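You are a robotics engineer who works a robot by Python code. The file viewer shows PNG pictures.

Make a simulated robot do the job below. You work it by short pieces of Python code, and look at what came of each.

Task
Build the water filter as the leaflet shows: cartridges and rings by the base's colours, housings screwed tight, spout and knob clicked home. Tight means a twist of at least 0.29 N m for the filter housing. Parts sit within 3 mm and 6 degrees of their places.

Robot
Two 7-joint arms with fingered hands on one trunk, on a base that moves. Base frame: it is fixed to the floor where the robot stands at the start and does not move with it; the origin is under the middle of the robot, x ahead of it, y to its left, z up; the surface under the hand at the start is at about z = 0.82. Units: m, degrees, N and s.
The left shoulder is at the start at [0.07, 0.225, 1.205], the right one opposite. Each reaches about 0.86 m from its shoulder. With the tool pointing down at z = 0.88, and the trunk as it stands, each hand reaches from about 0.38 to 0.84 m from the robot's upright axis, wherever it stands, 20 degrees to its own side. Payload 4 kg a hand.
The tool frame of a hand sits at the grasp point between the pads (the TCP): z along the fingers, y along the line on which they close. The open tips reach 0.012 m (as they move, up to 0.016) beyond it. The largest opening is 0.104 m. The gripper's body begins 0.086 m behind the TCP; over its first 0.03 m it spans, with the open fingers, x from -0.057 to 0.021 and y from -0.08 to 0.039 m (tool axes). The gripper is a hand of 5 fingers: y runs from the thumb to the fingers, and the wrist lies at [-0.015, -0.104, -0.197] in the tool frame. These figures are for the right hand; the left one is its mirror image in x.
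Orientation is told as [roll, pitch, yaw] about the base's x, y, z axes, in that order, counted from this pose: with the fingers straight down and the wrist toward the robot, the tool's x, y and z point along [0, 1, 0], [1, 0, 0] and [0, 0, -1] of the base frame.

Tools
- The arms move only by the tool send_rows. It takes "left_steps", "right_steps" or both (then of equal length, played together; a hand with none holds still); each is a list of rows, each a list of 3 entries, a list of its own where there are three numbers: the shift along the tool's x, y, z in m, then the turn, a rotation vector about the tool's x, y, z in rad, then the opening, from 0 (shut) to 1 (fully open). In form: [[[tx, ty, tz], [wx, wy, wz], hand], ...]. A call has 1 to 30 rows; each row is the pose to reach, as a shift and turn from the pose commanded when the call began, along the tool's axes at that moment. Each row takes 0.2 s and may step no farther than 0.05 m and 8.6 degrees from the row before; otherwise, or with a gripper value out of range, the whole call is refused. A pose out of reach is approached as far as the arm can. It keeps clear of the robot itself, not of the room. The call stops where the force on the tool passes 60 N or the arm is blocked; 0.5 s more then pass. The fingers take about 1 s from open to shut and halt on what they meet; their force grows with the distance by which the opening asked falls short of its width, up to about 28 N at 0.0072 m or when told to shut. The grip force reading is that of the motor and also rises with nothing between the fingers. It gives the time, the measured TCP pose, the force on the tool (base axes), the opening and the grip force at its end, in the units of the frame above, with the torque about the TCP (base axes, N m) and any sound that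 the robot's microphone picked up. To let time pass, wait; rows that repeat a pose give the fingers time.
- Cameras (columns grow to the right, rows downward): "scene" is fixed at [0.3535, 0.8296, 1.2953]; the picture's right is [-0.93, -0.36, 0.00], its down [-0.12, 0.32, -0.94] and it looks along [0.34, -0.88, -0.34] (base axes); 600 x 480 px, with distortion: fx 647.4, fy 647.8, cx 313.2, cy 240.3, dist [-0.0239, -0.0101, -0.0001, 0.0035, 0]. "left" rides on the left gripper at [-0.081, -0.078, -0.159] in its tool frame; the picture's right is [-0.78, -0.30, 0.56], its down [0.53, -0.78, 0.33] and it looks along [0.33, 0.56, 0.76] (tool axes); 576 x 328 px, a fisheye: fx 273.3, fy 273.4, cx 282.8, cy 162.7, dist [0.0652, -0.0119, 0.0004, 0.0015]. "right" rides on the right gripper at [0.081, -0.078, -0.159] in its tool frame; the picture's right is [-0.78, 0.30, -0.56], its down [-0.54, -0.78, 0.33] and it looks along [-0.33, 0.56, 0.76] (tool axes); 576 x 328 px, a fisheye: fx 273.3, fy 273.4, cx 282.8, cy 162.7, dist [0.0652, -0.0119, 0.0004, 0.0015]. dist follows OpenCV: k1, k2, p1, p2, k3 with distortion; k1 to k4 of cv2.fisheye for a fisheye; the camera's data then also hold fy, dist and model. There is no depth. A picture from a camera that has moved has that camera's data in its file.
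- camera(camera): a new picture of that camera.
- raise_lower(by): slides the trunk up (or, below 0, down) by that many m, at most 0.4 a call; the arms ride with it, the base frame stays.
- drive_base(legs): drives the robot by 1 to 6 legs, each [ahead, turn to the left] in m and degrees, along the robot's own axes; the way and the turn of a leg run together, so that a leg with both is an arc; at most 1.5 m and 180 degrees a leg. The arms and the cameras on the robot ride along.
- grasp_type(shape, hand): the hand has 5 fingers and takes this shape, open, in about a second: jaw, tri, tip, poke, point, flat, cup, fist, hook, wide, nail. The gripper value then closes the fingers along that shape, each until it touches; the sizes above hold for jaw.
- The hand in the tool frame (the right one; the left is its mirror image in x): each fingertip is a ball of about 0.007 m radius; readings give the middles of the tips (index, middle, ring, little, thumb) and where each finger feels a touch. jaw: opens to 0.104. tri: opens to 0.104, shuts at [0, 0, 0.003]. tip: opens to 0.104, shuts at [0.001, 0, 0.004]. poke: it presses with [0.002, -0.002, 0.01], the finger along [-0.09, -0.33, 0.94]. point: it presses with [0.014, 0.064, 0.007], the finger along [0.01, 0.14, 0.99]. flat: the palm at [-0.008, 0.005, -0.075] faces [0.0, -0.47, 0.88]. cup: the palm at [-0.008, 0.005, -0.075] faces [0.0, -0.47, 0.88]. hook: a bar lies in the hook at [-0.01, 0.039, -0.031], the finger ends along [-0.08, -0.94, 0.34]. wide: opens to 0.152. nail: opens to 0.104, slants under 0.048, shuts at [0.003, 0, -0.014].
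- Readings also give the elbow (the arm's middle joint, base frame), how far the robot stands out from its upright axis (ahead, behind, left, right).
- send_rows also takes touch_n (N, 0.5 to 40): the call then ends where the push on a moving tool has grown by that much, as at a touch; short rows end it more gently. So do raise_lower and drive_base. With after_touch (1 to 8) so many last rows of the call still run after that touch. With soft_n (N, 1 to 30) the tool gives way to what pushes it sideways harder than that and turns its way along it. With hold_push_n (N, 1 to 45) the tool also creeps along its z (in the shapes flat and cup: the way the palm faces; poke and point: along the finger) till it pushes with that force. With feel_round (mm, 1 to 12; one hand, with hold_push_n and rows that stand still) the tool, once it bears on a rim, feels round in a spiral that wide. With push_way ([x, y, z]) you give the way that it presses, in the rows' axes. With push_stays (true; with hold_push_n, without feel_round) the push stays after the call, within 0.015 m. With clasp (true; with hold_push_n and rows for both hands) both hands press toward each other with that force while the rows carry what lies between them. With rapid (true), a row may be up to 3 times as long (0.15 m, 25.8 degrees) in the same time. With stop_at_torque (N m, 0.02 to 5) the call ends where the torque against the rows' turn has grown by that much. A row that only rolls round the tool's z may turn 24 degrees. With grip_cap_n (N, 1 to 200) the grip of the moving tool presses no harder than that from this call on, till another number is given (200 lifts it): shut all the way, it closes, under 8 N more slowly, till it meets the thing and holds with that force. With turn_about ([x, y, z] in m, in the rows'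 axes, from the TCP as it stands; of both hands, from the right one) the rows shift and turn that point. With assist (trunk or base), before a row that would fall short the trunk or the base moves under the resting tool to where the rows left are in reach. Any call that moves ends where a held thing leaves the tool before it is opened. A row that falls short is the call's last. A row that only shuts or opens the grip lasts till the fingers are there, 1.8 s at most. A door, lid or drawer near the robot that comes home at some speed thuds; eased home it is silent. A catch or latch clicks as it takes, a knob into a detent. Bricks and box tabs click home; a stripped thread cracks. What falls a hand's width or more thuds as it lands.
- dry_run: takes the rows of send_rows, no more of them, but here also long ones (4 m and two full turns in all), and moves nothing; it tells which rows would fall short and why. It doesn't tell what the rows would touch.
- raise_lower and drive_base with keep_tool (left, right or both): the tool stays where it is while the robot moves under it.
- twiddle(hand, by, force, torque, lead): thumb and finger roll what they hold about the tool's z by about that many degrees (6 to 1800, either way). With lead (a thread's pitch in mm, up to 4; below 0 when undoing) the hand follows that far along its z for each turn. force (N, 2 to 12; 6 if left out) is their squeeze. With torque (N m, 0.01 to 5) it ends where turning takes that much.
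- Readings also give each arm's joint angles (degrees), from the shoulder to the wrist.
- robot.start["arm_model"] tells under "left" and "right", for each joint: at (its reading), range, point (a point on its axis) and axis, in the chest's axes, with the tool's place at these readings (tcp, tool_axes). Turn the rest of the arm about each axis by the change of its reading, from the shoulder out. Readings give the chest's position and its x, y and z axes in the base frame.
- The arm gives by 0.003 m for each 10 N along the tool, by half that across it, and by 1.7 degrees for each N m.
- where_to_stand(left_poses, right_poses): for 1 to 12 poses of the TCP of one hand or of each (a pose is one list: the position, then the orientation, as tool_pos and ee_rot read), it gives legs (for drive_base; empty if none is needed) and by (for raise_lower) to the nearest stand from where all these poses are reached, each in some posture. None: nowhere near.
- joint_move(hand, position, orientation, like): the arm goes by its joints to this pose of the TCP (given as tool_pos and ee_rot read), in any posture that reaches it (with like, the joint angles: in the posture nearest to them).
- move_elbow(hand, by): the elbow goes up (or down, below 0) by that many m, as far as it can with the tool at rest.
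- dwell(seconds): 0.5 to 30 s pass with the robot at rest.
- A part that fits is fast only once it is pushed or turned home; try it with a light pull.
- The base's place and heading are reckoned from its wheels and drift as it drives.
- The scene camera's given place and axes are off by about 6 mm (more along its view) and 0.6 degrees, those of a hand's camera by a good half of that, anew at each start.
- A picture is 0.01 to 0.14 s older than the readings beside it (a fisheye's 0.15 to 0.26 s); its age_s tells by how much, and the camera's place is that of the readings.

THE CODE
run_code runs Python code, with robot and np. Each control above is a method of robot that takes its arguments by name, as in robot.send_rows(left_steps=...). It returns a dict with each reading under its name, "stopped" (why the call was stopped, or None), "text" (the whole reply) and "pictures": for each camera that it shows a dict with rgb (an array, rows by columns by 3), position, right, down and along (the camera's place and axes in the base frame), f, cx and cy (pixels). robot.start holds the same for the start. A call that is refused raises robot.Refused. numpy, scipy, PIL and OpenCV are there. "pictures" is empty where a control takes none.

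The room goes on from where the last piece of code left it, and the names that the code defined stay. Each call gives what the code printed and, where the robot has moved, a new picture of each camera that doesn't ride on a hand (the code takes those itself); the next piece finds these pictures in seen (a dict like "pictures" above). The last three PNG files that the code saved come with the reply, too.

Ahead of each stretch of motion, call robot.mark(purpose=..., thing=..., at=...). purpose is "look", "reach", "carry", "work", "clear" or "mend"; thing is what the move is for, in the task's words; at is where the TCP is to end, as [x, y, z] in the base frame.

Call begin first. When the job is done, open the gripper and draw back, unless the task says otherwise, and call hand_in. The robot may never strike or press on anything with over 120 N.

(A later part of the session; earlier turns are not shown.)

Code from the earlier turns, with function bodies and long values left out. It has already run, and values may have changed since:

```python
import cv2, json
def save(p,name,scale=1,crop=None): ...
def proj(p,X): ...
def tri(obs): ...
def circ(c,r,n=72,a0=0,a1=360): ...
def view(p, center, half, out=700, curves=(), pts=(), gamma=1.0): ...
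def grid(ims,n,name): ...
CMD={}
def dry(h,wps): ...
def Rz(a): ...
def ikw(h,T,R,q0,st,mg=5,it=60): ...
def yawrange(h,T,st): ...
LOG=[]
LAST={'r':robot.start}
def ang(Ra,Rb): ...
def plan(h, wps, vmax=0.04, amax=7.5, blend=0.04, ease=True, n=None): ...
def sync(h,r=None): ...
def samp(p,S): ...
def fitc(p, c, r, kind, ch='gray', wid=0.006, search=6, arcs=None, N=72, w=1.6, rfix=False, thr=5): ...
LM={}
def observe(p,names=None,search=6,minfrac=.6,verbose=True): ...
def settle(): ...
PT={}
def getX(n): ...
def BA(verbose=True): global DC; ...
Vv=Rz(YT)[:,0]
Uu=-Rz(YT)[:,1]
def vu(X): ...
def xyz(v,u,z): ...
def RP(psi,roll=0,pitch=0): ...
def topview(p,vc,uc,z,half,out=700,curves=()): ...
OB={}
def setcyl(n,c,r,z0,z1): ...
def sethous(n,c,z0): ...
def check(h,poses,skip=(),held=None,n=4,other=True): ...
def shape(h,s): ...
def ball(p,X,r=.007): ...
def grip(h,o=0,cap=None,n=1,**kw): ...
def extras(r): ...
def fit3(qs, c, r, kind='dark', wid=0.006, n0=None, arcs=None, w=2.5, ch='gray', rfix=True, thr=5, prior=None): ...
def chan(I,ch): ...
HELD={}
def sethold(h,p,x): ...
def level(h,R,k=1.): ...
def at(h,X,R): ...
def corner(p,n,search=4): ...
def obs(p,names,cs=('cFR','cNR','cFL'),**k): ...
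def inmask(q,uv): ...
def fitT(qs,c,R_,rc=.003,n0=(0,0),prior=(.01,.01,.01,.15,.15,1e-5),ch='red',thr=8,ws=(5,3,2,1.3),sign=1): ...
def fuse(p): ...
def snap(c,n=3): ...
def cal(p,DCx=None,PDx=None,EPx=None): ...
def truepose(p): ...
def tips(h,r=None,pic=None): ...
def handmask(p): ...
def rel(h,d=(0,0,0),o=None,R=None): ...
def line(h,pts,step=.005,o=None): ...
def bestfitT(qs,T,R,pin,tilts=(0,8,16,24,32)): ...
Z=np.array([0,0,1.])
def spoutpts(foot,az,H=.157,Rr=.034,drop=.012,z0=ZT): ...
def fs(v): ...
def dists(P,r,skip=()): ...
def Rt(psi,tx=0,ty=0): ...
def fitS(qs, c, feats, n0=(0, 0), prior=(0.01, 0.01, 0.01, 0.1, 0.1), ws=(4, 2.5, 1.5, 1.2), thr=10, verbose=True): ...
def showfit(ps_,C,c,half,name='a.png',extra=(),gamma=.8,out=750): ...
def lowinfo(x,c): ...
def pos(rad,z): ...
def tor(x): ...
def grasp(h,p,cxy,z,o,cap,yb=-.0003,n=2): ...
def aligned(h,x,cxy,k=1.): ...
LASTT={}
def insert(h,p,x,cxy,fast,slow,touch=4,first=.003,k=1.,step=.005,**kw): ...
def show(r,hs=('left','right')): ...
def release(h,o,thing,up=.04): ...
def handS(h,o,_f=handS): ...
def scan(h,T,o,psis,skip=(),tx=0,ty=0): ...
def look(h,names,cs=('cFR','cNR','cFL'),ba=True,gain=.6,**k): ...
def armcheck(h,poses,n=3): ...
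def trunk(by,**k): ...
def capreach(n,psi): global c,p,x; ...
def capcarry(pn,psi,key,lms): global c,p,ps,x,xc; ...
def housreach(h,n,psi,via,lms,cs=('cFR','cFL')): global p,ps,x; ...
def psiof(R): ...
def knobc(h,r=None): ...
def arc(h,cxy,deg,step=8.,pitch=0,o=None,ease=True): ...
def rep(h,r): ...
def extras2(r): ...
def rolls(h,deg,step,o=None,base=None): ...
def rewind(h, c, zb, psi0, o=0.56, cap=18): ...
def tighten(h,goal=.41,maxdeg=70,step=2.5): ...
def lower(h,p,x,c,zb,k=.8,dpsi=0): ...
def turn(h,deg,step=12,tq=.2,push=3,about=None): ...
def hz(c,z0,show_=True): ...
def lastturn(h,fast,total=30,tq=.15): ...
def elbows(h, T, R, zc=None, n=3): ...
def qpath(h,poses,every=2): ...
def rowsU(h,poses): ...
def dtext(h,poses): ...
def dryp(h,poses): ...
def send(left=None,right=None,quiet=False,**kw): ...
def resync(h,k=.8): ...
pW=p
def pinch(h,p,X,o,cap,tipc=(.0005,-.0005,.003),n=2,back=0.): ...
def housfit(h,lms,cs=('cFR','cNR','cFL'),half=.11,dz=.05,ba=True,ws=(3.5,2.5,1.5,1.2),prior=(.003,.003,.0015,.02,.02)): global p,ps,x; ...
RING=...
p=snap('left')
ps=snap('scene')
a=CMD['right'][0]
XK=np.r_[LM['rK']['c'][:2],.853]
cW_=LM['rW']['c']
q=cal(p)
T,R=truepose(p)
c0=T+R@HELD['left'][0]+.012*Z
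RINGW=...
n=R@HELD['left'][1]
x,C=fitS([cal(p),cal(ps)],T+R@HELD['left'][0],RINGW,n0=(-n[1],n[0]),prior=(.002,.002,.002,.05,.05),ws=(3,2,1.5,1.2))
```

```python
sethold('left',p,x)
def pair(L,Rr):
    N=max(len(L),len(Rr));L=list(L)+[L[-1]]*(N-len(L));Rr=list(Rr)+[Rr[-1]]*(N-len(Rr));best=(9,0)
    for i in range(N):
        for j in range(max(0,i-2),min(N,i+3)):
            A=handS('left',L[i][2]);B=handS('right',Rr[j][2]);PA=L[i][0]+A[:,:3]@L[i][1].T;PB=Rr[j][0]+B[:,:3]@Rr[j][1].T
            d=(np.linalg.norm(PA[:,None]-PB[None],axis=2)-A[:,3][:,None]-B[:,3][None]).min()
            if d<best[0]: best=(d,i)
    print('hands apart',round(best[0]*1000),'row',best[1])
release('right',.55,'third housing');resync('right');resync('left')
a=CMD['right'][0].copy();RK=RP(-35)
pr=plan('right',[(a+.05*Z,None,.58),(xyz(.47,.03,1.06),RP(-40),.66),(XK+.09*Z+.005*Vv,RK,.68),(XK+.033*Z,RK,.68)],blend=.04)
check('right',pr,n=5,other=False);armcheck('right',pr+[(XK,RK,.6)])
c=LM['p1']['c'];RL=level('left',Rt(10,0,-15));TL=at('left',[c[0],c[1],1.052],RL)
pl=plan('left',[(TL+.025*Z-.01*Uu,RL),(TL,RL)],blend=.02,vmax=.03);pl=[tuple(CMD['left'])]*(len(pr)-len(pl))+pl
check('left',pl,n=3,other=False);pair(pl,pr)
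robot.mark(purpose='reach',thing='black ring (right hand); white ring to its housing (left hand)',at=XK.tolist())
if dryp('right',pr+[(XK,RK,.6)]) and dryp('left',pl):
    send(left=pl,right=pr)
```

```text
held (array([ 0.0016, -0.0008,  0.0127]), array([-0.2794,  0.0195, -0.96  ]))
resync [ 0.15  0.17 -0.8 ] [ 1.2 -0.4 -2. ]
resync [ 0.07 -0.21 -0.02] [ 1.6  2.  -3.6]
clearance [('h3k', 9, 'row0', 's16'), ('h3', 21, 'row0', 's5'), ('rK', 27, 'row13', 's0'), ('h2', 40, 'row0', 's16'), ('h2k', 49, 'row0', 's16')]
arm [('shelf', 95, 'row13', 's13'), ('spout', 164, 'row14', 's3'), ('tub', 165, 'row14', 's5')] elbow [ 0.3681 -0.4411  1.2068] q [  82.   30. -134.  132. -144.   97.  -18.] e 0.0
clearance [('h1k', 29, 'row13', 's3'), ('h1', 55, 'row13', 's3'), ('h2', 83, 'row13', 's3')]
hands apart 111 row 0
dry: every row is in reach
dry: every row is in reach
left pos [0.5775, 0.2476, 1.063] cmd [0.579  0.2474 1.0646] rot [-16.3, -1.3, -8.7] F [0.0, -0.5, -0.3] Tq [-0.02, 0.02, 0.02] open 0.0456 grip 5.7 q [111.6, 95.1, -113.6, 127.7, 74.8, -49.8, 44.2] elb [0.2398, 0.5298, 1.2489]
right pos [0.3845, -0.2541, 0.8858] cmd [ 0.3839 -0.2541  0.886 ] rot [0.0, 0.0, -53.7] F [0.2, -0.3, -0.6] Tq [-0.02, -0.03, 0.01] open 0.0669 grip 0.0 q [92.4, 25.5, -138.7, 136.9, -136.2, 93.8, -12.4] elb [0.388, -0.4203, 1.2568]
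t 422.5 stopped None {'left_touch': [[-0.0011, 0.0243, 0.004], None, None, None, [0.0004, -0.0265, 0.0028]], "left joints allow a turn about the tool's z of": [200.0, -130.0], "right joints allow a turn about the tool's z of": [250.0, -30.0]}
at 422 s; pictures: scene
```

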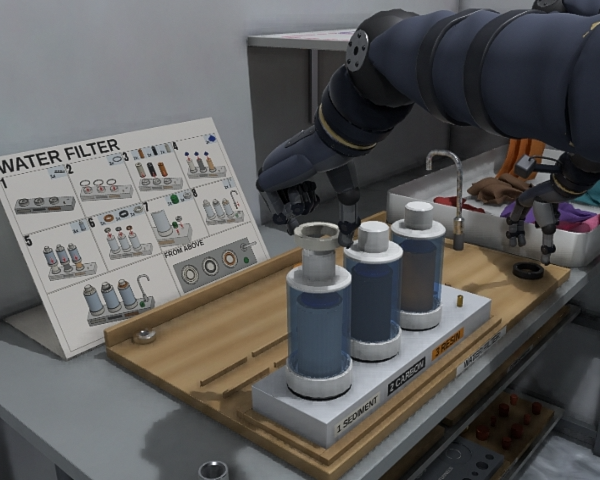

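```python
HTOP=[('c',.0352,.1235,'near','red',1),('s',.0352,.05,.12,'blue',1),('c',.0178,.1565,'far','gray',0,('scene',)),('s',.018,.134,.153,'gray',0),('c',.0378,.0005,'near','gray',1),('c',.0348,.0222,'near','red',-1)]
def ringlook(h,pn,RG,lms=(),cs=('cFL',)):
    global p,ps,x,xh,c
    c=LM[pn]['c'];p=look(h,list(lms),cs=cs,minfrac=.55);ps=snap('scene');T,R=truepose(p);n=R@HELD[h][1]
    x,C=fitS([cal(p),cal(ps)],T+R@HELD[h][0],RG,n0=(-n[1],n[0]),prior=(.001,.001,.0007,.02,.02),ws=(2.5,1.5,1.2));print('ring in tool',R.T@(x[:3]-T))
    Q=[]
    for q in (cal(p),cal(ps)):
        q['mask']=q['mask'].copy() if 'mask' in q else np.zeros(q['rgb'].shape[:2],np.uint8)
        cv2.fillConvexPoly(q['mask'],cv2.convexHull(proj(q,np.vstack([circ(x[:3],.028),circ(x[:3]+.012*Z,.028)])).round().astype(np.int32)),1);Q.append(q)
    xh,C1=fitS(Q[:1],np.r_[c[:2],.8852],HTOP,prior=(.002,.002,.0003,.0005,.0005),ws=(3,2,1.5,1.2))
    xs,C2=fitS(Q[1:],np.r_[c[:2],.8852],HTOP,prior=(.0005,.0005,.0005,.0005,.0005),ws=(2.5,1.5,1.2))
    print('ring-post',((x[:2]-c[:2])*1000).round(1),'housing(hand)-post',((xh[:2]-c[:2])*1000).round(1),'housing(scene)-post',((xs[:2]-c[:2])*1000).round(1))
    showfit([p,ps],[np.vstack([C[0],C1[0],circ(xh[:3]+.1565*Z,.0175,30)]),np.vstack([C[1],C2[0]])],x[:3]-.012*Z,.055)
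ringlook('left','p1',RINGW)
```

```text
true-cmd [-0.9  0.1 -1.1] [-0.08 -0.16 -0.28] PD [0. 0. 0. 0. 0. 0.]
fitS [0.5771 0.2457 1.0518] tilt [ 0.6 -0.2] n ['41/90', '59/79'] med 0.32
ring in tool [ 0.0014 -0.001   0.0117]
fitS [0.5785 0.2457 0.8852] tilt [-0.  0.] n ['77/146'] med 0.39
fitS [0.5779 0.2467 0.8864] tilt [0. 0.] n ['117/163'] med 0.31
ring-post [-1.1  0.2] housing(hand)-post [0.2 0.2] housing(scene)-post [-0.3  1.2]
at 423 s; pictures: scene, a.png
```

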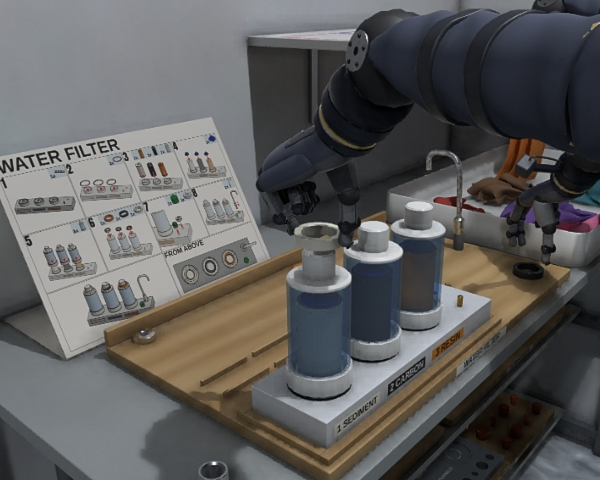

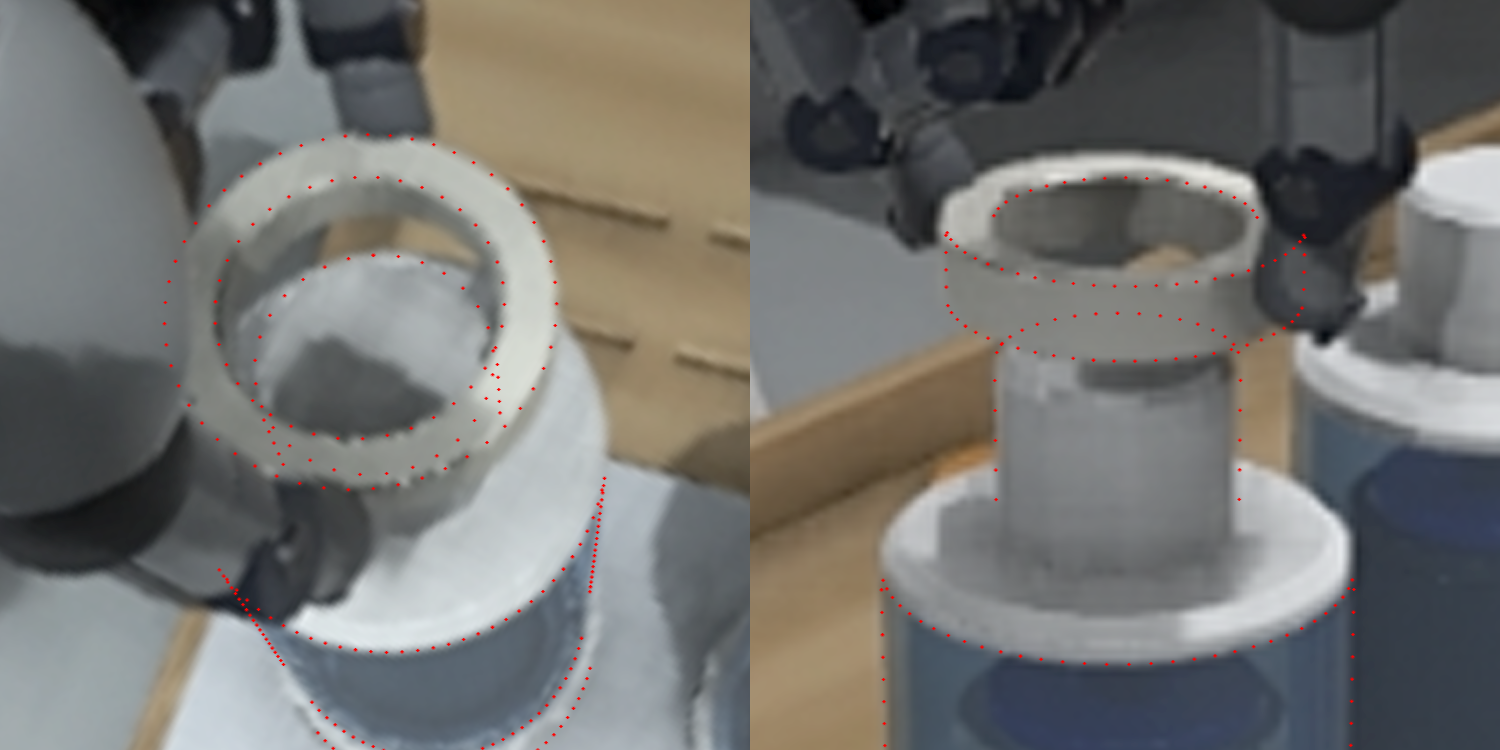

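```python
robot.mark(purpose='carry',thing='white ring',at=[*c[:2].tolist(),1.026])
def slide(h,p,x,cxy,zs,touch=3,k=.6,**kw):
    LASTT[h]=truepose(p)[0];T,R=aligned(h,x,cxy,k);o=CMD[h][2];z0=LASTT[h][2]
    r=send(**{h:[(T-z*Z,R,o) for z in zs]},touch_n=touch,**kw);d=z0-r[h+'_tool_pos'][2];print('went down',round(d,4),'bottom at',round(x[2]-d,4));extras2(r);return r
r=slide('left',p,x,xh[:2]+[-.0002,0],[.001,.005,.009,.012,.015,.019,.024,.029,.033,.036,.038,.040,.042,.044])
```

```text
left pos [0.5792, 0.2473, 1.0509] cmd [0.5792 0.2473 1.0509] rot [-16.3, -1.2, -8.7] F [-2.2, -0.2, 0.3] Tq [-0.01, 0.0, -0.02] open 0.0457 grip 5.9 q [109.8, 94.6, -114.5, 127.0, 73.2, -47.6, 44.7] elb [0.2446, 0.5304, 1.2512]
t 424.8 stopped stopped in row 7 (left hand): the force on the tool changed by as much as was asked; the commanded pose now lies on the row's line, as far along as the tool got {'left_touch': [[-0.0014, 0.0256, 0.0041], None, None, None, [-0.0012, -0.0275, 0.0031]], "left joints allow a turn about the tool's z of": [200.0, -130.0]}
went down 0.0126 bottom at 1.0392
at 425 s; pictures: scene
```

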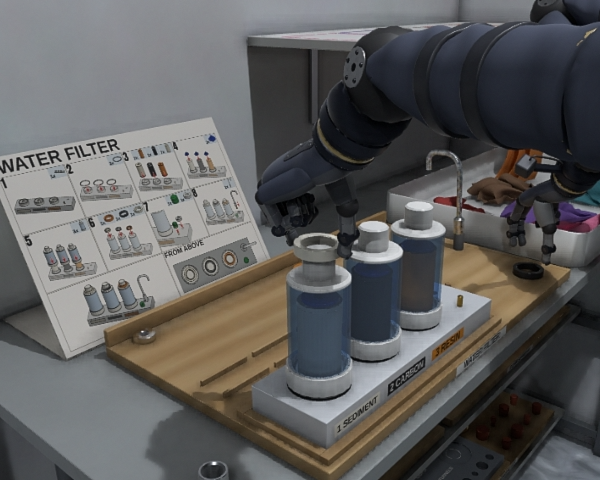

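```python
ringlook('left','p1',RINGW);print(LAST['r']['left_mean force'])
```

```text
true-cmd [0.5 0.4 0.5] [ 0.03 -0.11 -0.03] PD [0. 0. 0. 0. 0. 0.]
fitS [0.5782 0.2459 1.0397] tilt [ 0.9 -0.1] n ['35/90', '64/79'] med 0.29
ring in tool [ 0.0013 -0.0014  0.0118]
fitS [0.5782 0.2457 0.8852] tilt [-0.  0.] n ['76/146'] med 0.4
fitS [0.5774 0.2476 0.887 ] tilt [0. 0.] n ['108/163'] med 0.25
ring-post [0.  0.4] housing(hand)-post [-0.   0.2] housing(scene)-post [-0.8  2.1]
[-1.74, 0.17, -0.33]
at 425 s; pictures: scene, a.png
```

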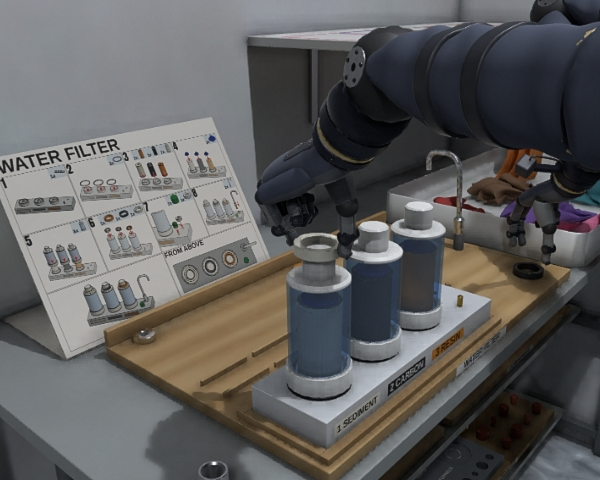

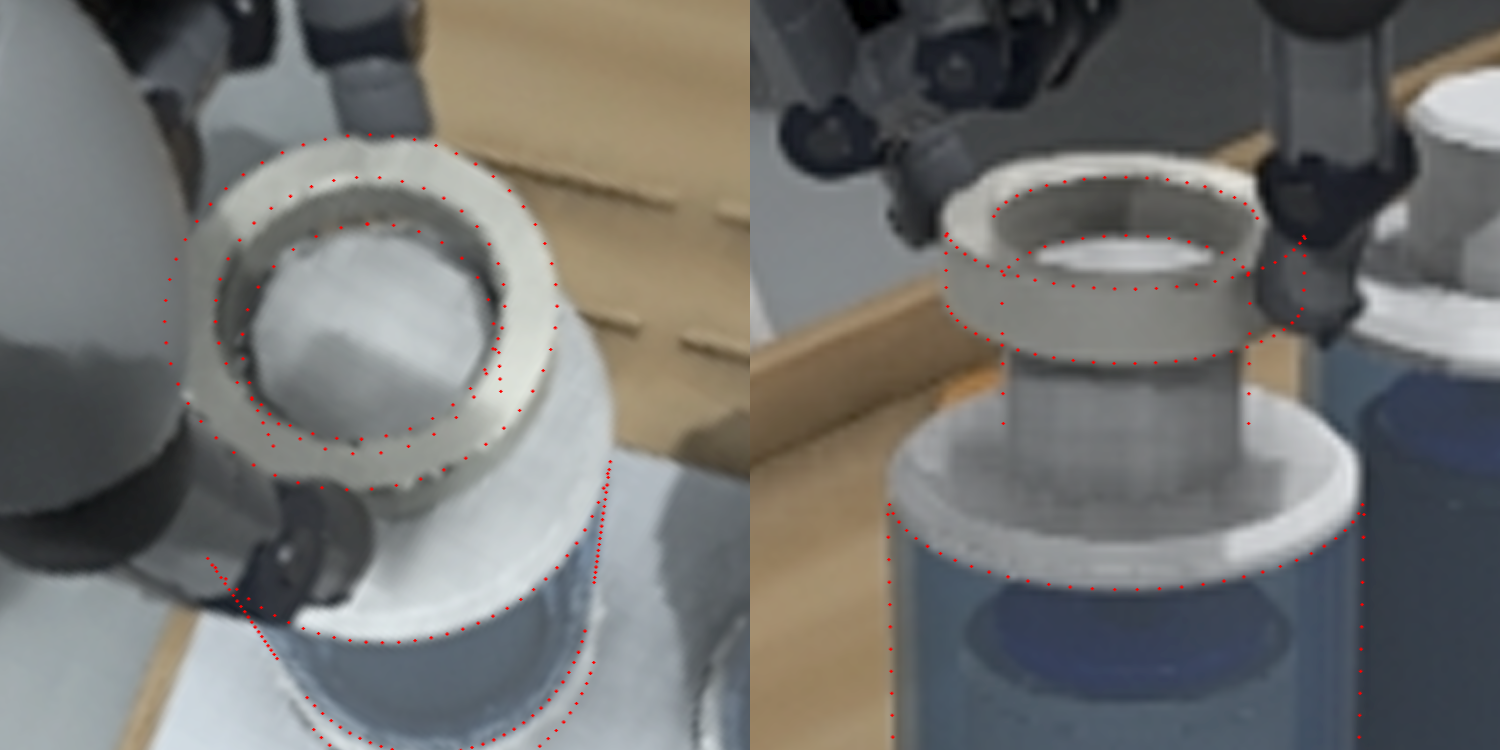

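```python
z0=LAST['r']['left_tool_pos'][2]
r=send(left=[rel('left',(-.0006,0,-z)) for z in (.002,.005,.009,.013,.017,.021,.023,.025,.027,.029,.031)],touch_n=5.5);print('bottom',x[2]-(z0-r['left_tool_pos'][2]));extras2(r)
```

```text
left pos [0.5795, 0.2479, 1.0252] cmd [0.5795 0.2479 1.0252] rot [-16.3, -1.2, -8.7] F [0.4, 0.6, 0.3] Tq [0.0, -0.01, 0.02] open 0.0464 grip 5.3 q [106.3, 94.0, -116.5, 126.4, 69.0, -43.1, 46.5] elb [0.2454, 0.5314, 1.2523]
t 428.2 stopped stopped in row 11 (left hand): the force on the tool changed by as much as was asked; the commanded pose now lies on the row's line, as far along as the tool got {'left_touch': [[-0.0004, 0.0254, 0.0039], None, None, None, [-0.0011, -0.0268, 0.0028]], "left joints allow a turn about the tool's z of": [200.0, -130.0]}
bottom 1.013999291010998
at 428 s; pictures: scene
```

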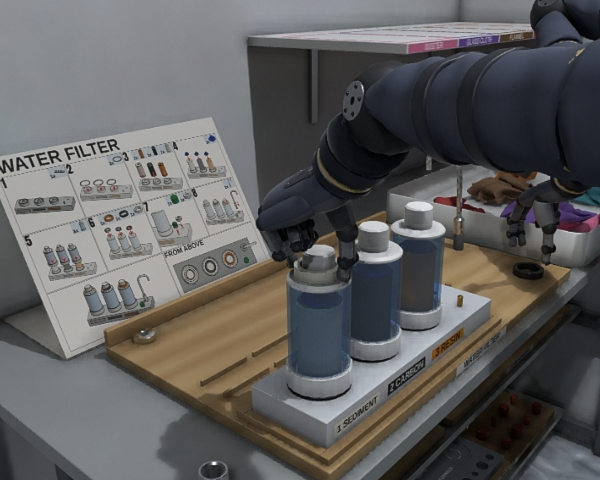

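```python
pl_=snap('left');ps=snap('scene');cc=np.r_[c[:2],1.02]
p=look('right',['rK'],cs=('cNR','cFR'),minfrac=.5,ba=False);pK=p
RINGK=[('c',.0260,.012,'far','gray',-1),('c',.0260,.0003,'near','gray',-1),('c',.019,.012,'near','gray',1),('c',.019,.0003,'far','gray',1),('s',.026,.002,.010,'gray',-1)]
x,C=fitS([cal(p),cal(ps)],np.r_[LM['rK']['c'][:2],.8406],RINGK,prior=(.004,.004,.001,.003,.003))
grid([view(cal(ps),cc,.05,500),view(cal(pl_),cc,.05,500),view(cal(p),x[:3],.06,500,[C[0]],gamma=.7),view(cal(ps),x[:3],.06,500,[C[1]],gamma=.7)],2,'a.png');save(p,'b.png',2)
```

```text
151 right rK d=[ 1.1 -1.1] r=22.5 f=0.72
  corners [('cNR', None), ('cFR', None)]
true-cmd [0.1 1.2 0.8] [-0.06  0.05 -0.13] PD [0. 0. 0. 0. 0. 0.]
fitS [ 0.3849 -0.2567  0.8395] tilt [ 0. -0.] n ['62/98', '72/98'] med 0.21
at 429 s; pictures: scene, a.png, b.png
```

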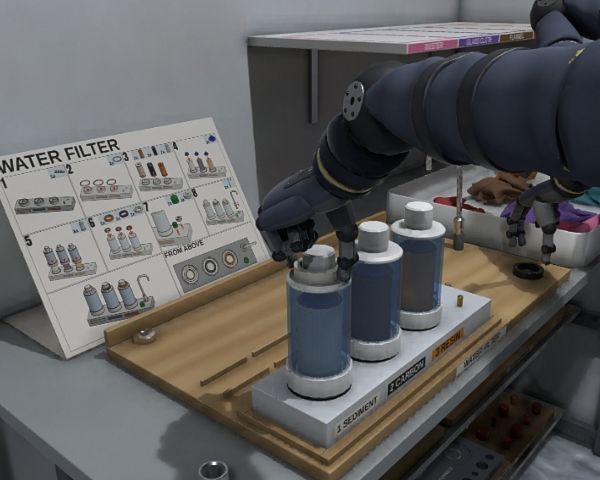

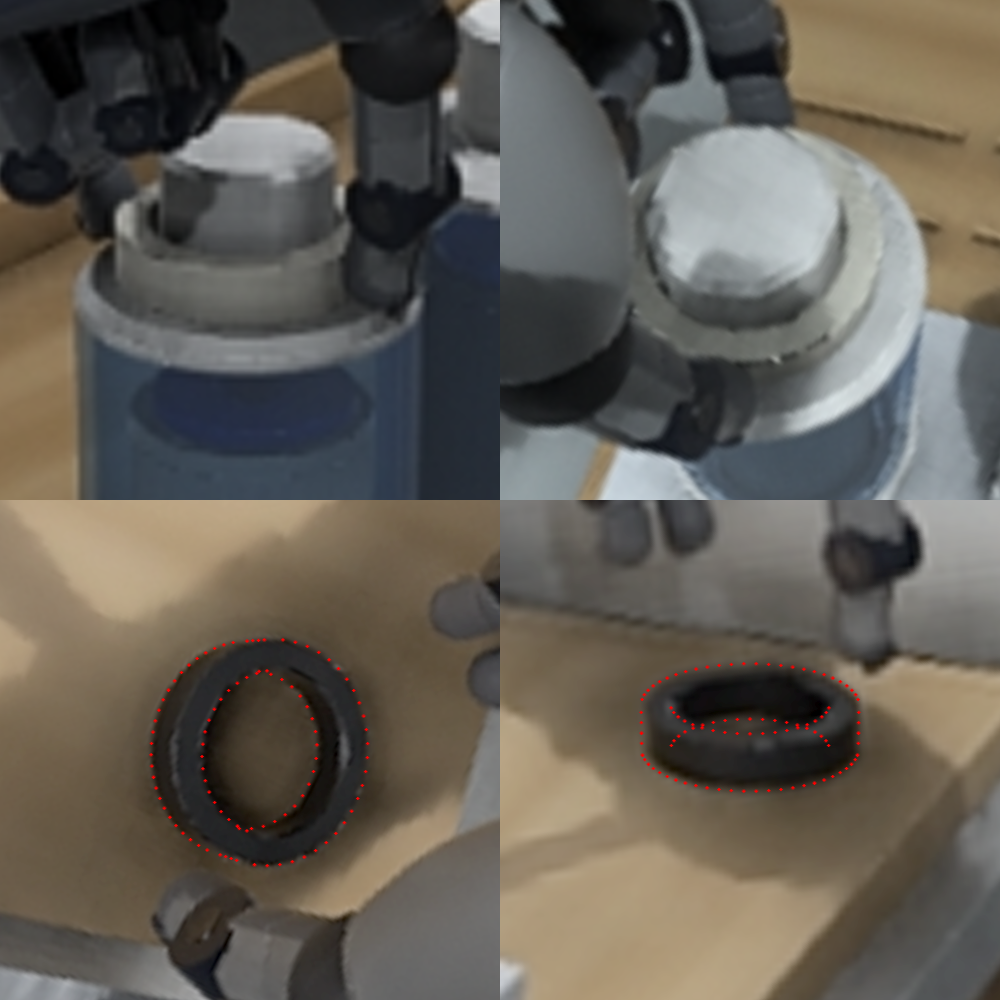

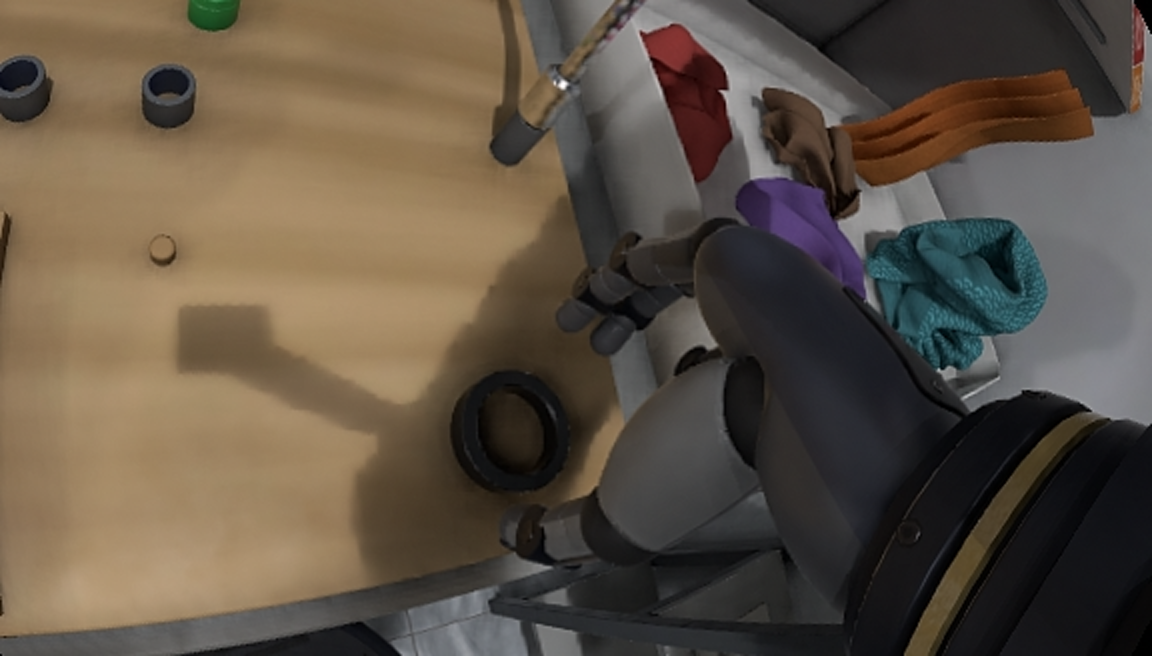

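```python
xK=x.copy();setcyl('r1',LM['p1']['c'],.026,1.01,1.026)
a=CMD['left'][0];XH=np.r_[LM['hole']['c'][:2],.893]
OB['greenS']=('c',PT['stem'][:2].copy(),.013,.88,.908)
for psi in (-30,0,20,40,60,80):
    R=Rt(psi,0,-15);scan('left',XH,.36,[psi],ty=-15,skip=('base',))
    print('     ',dtext('left',[(a+.08*Z,CMD['left'][1],.3),(XH+.22*Z-.05*Uu,R,.3),(XH+.1*Z,R,.3),(XH,R,.3)]).split('\n')[0][:200]);elbows('left',XH,R)
del OB['greenS']
q=cal(pW);ps=snap('scene');cc=np.r_[PT['collar'][:2],.847]
grid([view(q,cc,.03,600),view(cal(ps),cc,.03,600)],2,'a.png')
```

```text
-30 [('h3', -45, 21), ('h3k', -41, 21)]
      every row is in reach
     e 0.0 q [ 37.  42. -63. 117.  47. -56.  32.] elb [0.385 0.378 1.062] [('h3k', -4), ('h3', 16)]
     e 0.0 q [  69.   45. -102.  117.   44.  -38.   56.] elb [0.453 0.38  1.172] [('h3k', -4), ('h3', 16)]
     e 0.0 q [  95.   35. -133.  117.   25.  -25.   92.] elb [0.494 0.33  1.27 ] [('h3k', -4), ('h3', 16)]
   0 [('h3', -30, 18), ('h3k', -11, 18)]
      every row is in reach
     e 0.0 q [ 32.  38. -64. 125.  18. -72.  70.] elb [0.371 0.361 1.035] [('h3k', 30), ('h3', 33)]
     e 0.0001 q [  68.   41. -104.  125.   20.  -63.  101.] elb [0.463 0.357 1.159] [('h3k', 30), ('h3', 33)]
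     e 0.0 q [  97.   25. -138.  125.   15.  -53.  134.] elb [0.511 0.278 1.284] [('h3k', 30), ('h3', 33)]
   20 [('h3', -25, 17), ('h3k', -6, 17)]
      every row is in reach
     e 0.0 q [ 31.  31. -67. 125.   5. -89.  89.] elb [0.371 0.329 1.016] [('h3', 49), ('h3k', 55)]
     e 0.0001 q [  69.   33. -108.  125.   18.  -81.  123.] elb [0.48  0.317 1.154] [('h3k', 48), ('h3', 50)]
     e 0.0 q [ 100.   13. -141.  125.   26.  -67.  157.] elb [0.517 0.209 1.302] [('h3', 55), ('h3k', 56)]
   40 [('h3', -27, 16), ('h3k', -9, 16)]
      every row is in reach
     e 0.0001 q [  31.   23.  -69.  122.   -2. -105.  105.] elb [0.373 0.286 1.   ] [('h3', 54), ('h3k', 65)]
     e 0.0002 q [  70.   24. -108.  122.   25.  -98.  142.] elb [0.493 0.269 1.15 ] [('h3k', 48), ('h3', 53)]
     e 0.0 q [  97.    7. -136.  122.   41.  -79.  170.] elb [0.517 0.173 1.29 ] [('h3k', 71), ('h3', 75)]
   60 [('h3', -18, 16), ('h3k', 0, 16)]
      every row is in reach
     e 0.0 q [  79.   13. -116.  116.   43. -102.  168.] elb [0.513 0.203 1.193] [('h3k', 50), ('h3', 64)]
     e 0.0 q [  69.   17. -106.  116.   35. -109.  159.] elb [0.496 0.227 1.141] [('h3k', 37), ('h2k', 46)]
     e 0.0 q [  82.   12. -119.  116.   46. -100.  170.] elb [0.515 0.195 1.207] [('h3k', 54), ('h3', 67)]
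   80 [('h3', -2, 2), ('greenS', 1, 12)]
      left hand would fall short: row 2, 3, 4 (row 2: joint 6, 7 at its end (1 is at the shoulder); short by 0.006 m and 2.0 degrees; another posture of the arm reaches the last pose; with assist the robot 
     e 0.0128 q [  68.   13. -102.  108.   45. -114.  171.] elb [0.495 0.204 1.136] [('h3k', 27), ('h2k', 39)]
     e 0.0454 q [  65.   19.  -97.  109.   41. -108.  159.] elb [0.488 0.238 1.125] [('h3k', 19), ('h2k', 33)]
     e 0.0202 q [  66.   14.  -99.  108.   42. -114.  167.] elb [0.49  0.214 1.125] [('h3k', 23), ('h2k', 33)]
at 429 s; pictures: scene, a.png
```

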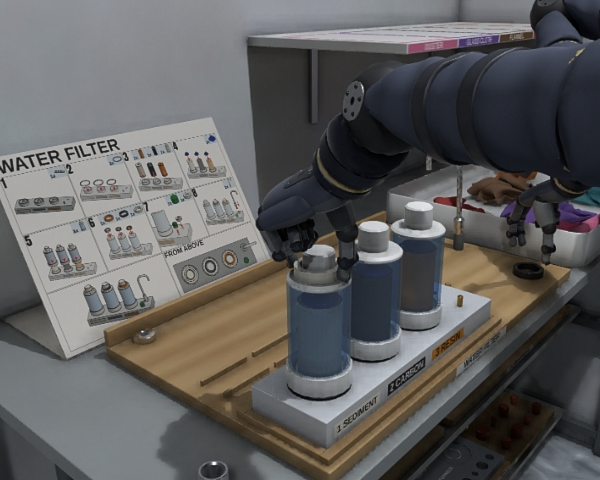

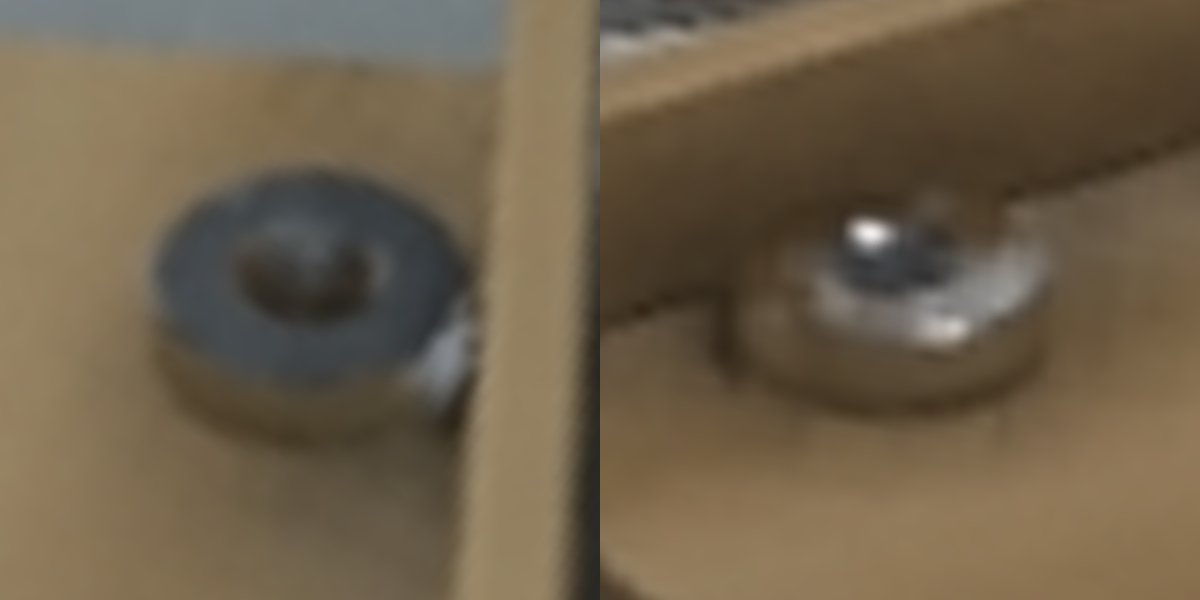

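```python
OB['greenS']=('c',PT['stem'][:2].copy(),.013,.88,.908)
for psi in (-100,-120,-135,-150,-165,-180,-200):
    for ty in (-15,):
        R=Rt(psi,0,ty);scan('left',XH,.36,[psi],ty=ty,skip=('base',))
        ps_=[(a+.08*Z,CMD['left'][1],.3),(a*.5+XH*.5+.15*Z,Rt(psi/2,0,ty),.3),(XH+.22*Z+.02*Uu,R,.3),(XH+.1*Z,R,.3),(XH,R,.3)]
        print('     ',dtext('left',ps_).split('\n')[0][:200])
        full=plan('left',ps_);armcheck('left',full)
del OB['greenS']
```

```text
-100 [('h3k', -2, 25), ('h3', 6, 4)]
      every row is in reach
arm [('h2k', 33, 'row22', 's5'), ('h3k', 36, 'row22', 's6'), ('h3', 44, 'row22', 's6')] elbow [0.5025 0.2882 1.199 ] q [  79.   28. -107.   86.  124.  -58.  -63.] e 0.0
   -120 [('h3k', 5, 24), ('h3', 22, 4)]
      every row is in reach
arm [('h3k', 43, 'row25', 's5'), ('h2k', 46, 'row25', 's4'), ('h3', 55, 'row25', 's6')] elbow [0.5108 0.2459 1.1974] q [  79.   21. -107.   78.  126.  -72.  -79.] e 0.0
   -135 [('h3k', 19, 24), ('greenS', 28, 0)]
      every row is in reach
arm [('h3k', 47, 'row27', 's4'), ('h2k', 55, 'row27', 's3'), ('h3', 58, 'row27', 's5')] elbow [0.5134 0.2146 1.197 ] q [  80.   15. -107.   73.  125.  -81.  -89.] e 0.0
   -150 [('greenS', 19, 1), ('stem', 30, 1)]
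      every row is in reach
arm [('h3k', 46, 'row29', 's4'), ('h3', 63, 'row29', 's5'), ('h2k', 66, 'row29', 's3')] elbow [0.5132 0.1861 1.1972] q [  80.   10. -108.   70.  122.  -88.  -99.] e 0.0
   -165 [('greenS', 8, 1), ('stem', 20, 1)]
      every row is in reach
arm [('h3k', 49, 'row31', 's4'), ('h3', 66, 'row31', 's4'), ('shelf', 69, 'row26', 's7')] elbow [0.5112 0.1625 1.1979] q [  80.    6. -109.   68.  118.  -94. -109.] e 0.0
   -180 [('greenS', -3, 1), ('stem', 10, 1)]
      every row is in reach
arm [('shelf', 49, 'row28', 's7'), ('h3k', 53, 'row33', 's3'), ('h3', 69, 'row33', 's4')] elbow [0.5087 0.1445 1.1993] q [  80.    3. -110.   69.  113.  -98. -118.] e 0.0
   -200 [('greenS', -7, 1), ('stem', 5, 1)]
      every row is in reach
arm [('shelf', 49, 'row30', 's7'), ('h3k', 67, 'row35', 's3'), ('h3', 82, 'row35', 's4')] elbow [0.507  0.1218 1.2189] q [  84.   -1. -116.   74.  109.  -99. -131.] e 0.0
at 429 s; pictures: scene
```

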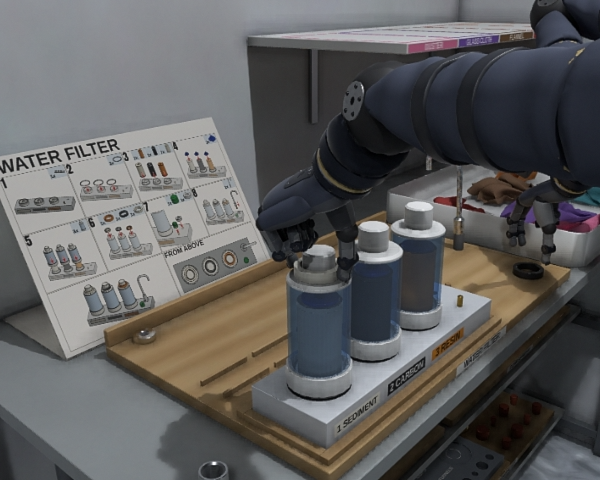

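```python
robot.mark(purpose='reach',thing='black ring (right hand), while the left lets go of the white ring',at=[*xK[:2].tolist(),.852])
T,R=truepose(pK);d=np.r_[xK[:2],xK[2]+.0093]-R@np.array([0,-.0003,.0035])-T;print(d)
pr=plan('right',[rel('right',d*[1,1,.4],.65),rel('right',d,.62)],vmax=.013,blend=.005)
r=send(left=[rel('left',o=.62)]*len(pr),right=pr,quiet=True);print(r['right_tool_pos'],r['right_force'],r.get('right_touch'),r['left_opening'])
resync('left',.7)
a=CMD['left'][0].copy();XC=np.r_[PT['collar'][:2],.852];RC=Rt(90,0,-15)
pl=plan('left',[(a+.045*Z,None,.62),(a*.55+XC*.45+.11*Z,Rt(55,0,-15),.5),(XC+.11*Z-.025*Vv,RC,.45),(XC+.035*Z-.005*Vv,RC,.45)],blend=.035)
check('left',pl,n=5);armcheck('left',pl+[(XC,RC,.4)])
robot.mark(purpose='reach',thing='chrome collar (left hand), while the right shuts on the black ring',at=XC.tolist())
if dryp('left',pl+[(XC,RC,.4)]):
    r=send(left=pl,right=[rel('right',o=0)]*len(pl),grip_cap_n=7);print(r['right_fingertips'],r.get('right_touch'))
    p=look('left',[]);ps=snap('scene');save(p,'b.png',2);cc=np.r_[PT['collar'][:2],.847]
    grid([view(cal(p),cc,.035,700),view(cal(ps),np.r_[LM['p1']['c'][:2],1.02],.05,700)],2,'a.png')
```

```text
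[ 0.0011 -0.0041 -0.0345]
[0.3835, -0.2555, 0.8515] [-0.2, 0.0, -0.3] None 0.0665
resync [0. 0. 0.] [ 0.3  0.1 -0.3]
clearance [('h1k', 11, 'row0', 's3'), ('r1', 14, 'row0', 's3'), ('h1', 19, 'row0', 's3'), ('wall', 34, 'row14', 's3'), ('collar', 44, 'row14', 's3')]
arm [('h2k', 32, 'row15', 's2'), ('h1k', 46, 'row15', 's2'), ('h2', 46, 'row15', 's3')] elbow [0.5053 0.1985 1.1634] q [  74.   12. -110.   27.   60.  -63.  121.] e 0.0001
dry: every row is in reach
left pos [0.8624, 0.1798, 0.8855] cmd [0.8626 0.1793 0.887 ] rot [-14.9, 0.2, 71.8] F [0.2, -0.4, 0.1] Tq [0.04, 0.02, 0.01] open 0.0467 grip 0.1 q [79.2, 18.8, -110.5, 41.1, 59.1, -68.6, 125.3] elb [0.5105, 0.2357, 1.1938]
right pos [0.3838, -0.2554, 0.8517] cmd [ 0.385  -0.2574  0.852 ] rot [0.0, 0.0, -53.6] F [-0.6, -0.7, 0.8] Tq [0.06, -0.01, 0.0] open 0.045 grip 7.4 q [87.3, 25.7, -140.1, 132.5, -141.0, 92.9, -12.9] elb [0.3886, -0.4239, 1.2284]
t 433.7 stopped None {'right_touch': [[0.0072, 0.0246, 0.0044], [-0.0077, 0.0238, 0.0027], None, None, [-0.0014, -0.026, 0.0033]], "left joints allow a turn about the tool's z of": [140.0, -10.0], "right joints allow a turn about the tool's z of": [250.0, -20.0]}
[[0.0088, 0.0284, 0.0044], [-0.0095, 0.0294, 0.0029], [-0.0253, -0.0047, -0.0656], [-0.0377, -0.0059, -0.0714], [-0.0002, -0.0318, 0.0026]] [[0.0072, 0.0246, 0.0044], [-0.0077, 0.0238, 0.0027], None, None, [-0.0014, -0.026, 0.0033]]
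true-cmd [-0.9  1.4 -0.3] [-0.05  0.02  0.09] PD [0. 0. 0. 0. 0. 0.]
at 434 s; pictures: scene, b.png, a.png
```

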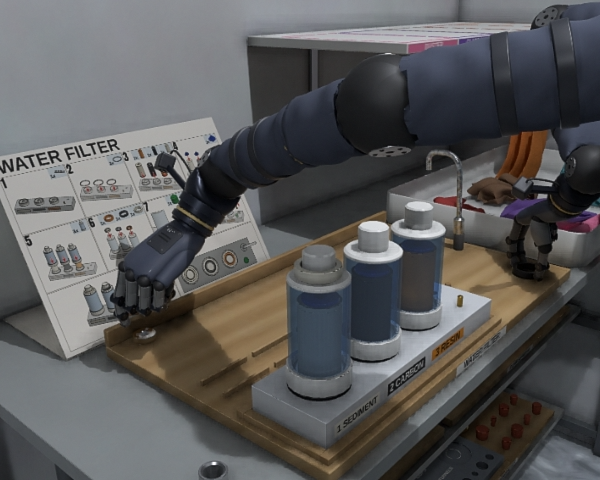

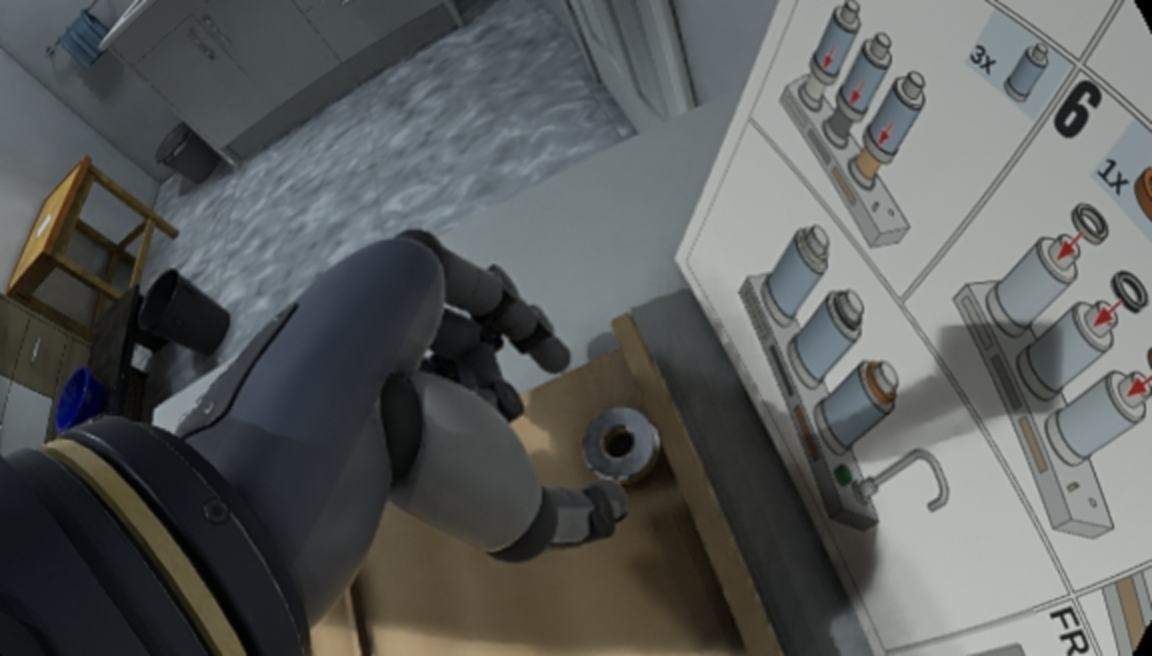

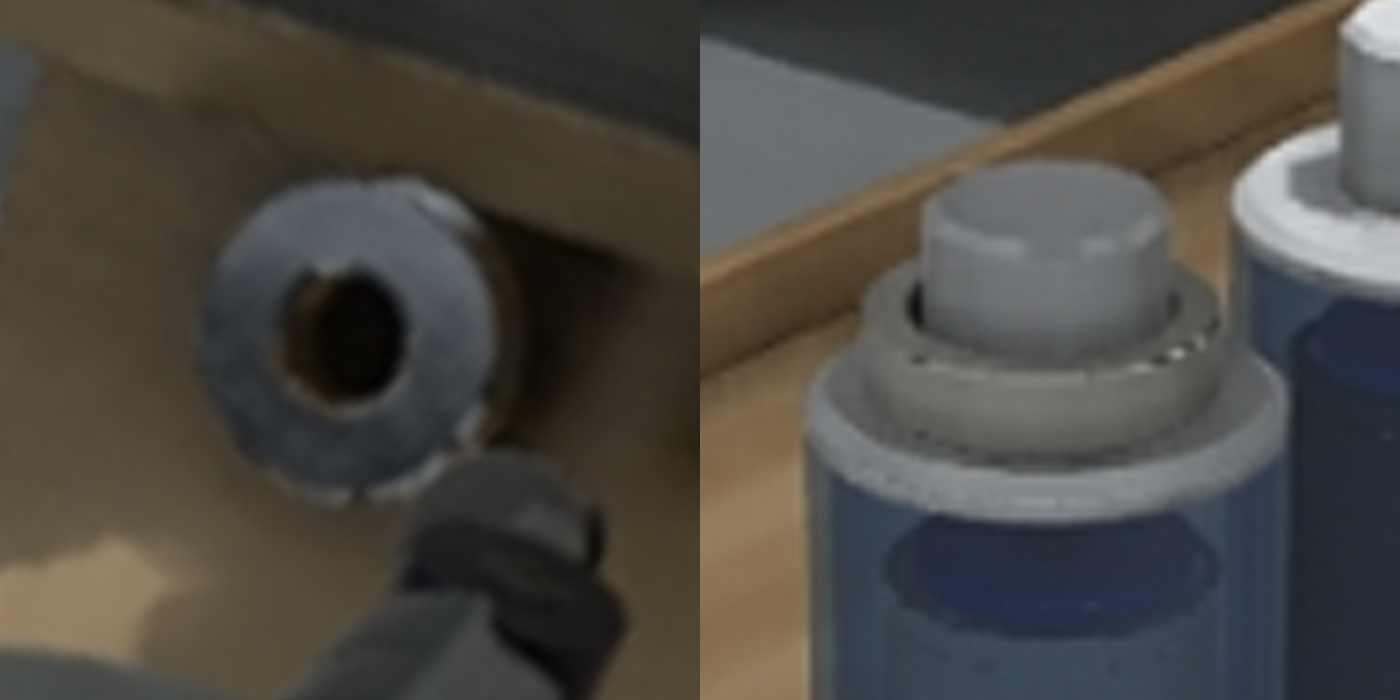

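```python
pC=p
for nm,q in (('pC',cal(pC)),('pW',cal(pW))):
    for z in (.8486,.8506,.8526):
        f=fitc(q,np.r_[PT['collar'][:2],z],.0158,'in+',ch='blue',search=4,w=2);g=fitc(q,np.r_[f['c'][:2],z],.007,'in-',ch='blue',search=1.5,w=2)
        print(nm,z,f['c'],round(f['r'],4),round(f['frac'],2),None if g is None else (g['c'],round(g['r'],4)))
f1=fitc(cal(pC),np.r_[PT['collar'][:2],.8496],.0158,'in+',ch='blue',search=4,w=2);f2=fitc(cal(pW),np.r_[PT['collar'][:2],.8496],.0158,'in+',ch='blue',search=4,w=2)
X_,e=tri([(cal(pC),f1['uv']),(cal(pW),f2['uv'])]);print(X_,e)
Cc=lambda c,h:np.vstack([circ(np.r_[c[:2],.8406],.0158,36),circ(np.r_[c[:2],.8406+h],.0158,36),circ(np.r_[c[:2],.8406+h],.007,18)])
hh=X_[2]-.8406
grid([view(cal(q),np.r_[X_[:2],.845],.028,500,[Cc(X_,hh)],gamma=.7) for q in (pC,pW,ps)],3,'a.png')
```

```text
pC 0.8486 [0.8686 0.1778 0.8486] 0.0159 0.76 (array([0.8678, 0.1777, 0.8486]), np.float64(0.0074))
pC 0.8506 [0.8687 0.1771 0.8506] 0.0157 0.82 (array([0.8679, 0.1769, 0.8506]), np.float64(0.0074))
pC 0.8526 [0.8687 0.1762 0.8526] 0.0156 0.79 (array([0.8679, 0.176 , 0.8526]), np.float64(0.0073))
pW 0.8486 [0.8686 0.1794 0.8486] 0.016 0.88 (array([0.8684, 0.1799, 0.8486]), np.float64(0.0075))
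pW 0.8506 [0.8681 0.1772 0.8506] 0.0158 0.89 (array([0.8679, 0.1777, 0.8506]), np.float64(0.0075))
pW 0.8526 [0.8676 0.1751 0.8526] 0.0157 0.89 (array([0.8674, 0.1756, 0.8526]), np.float64(0.0074))
[0.8684 0.1771 0.8506] [[-0.3, 0.1], [0.2, -0.1]]
at 434 s; pictures: a.png
```

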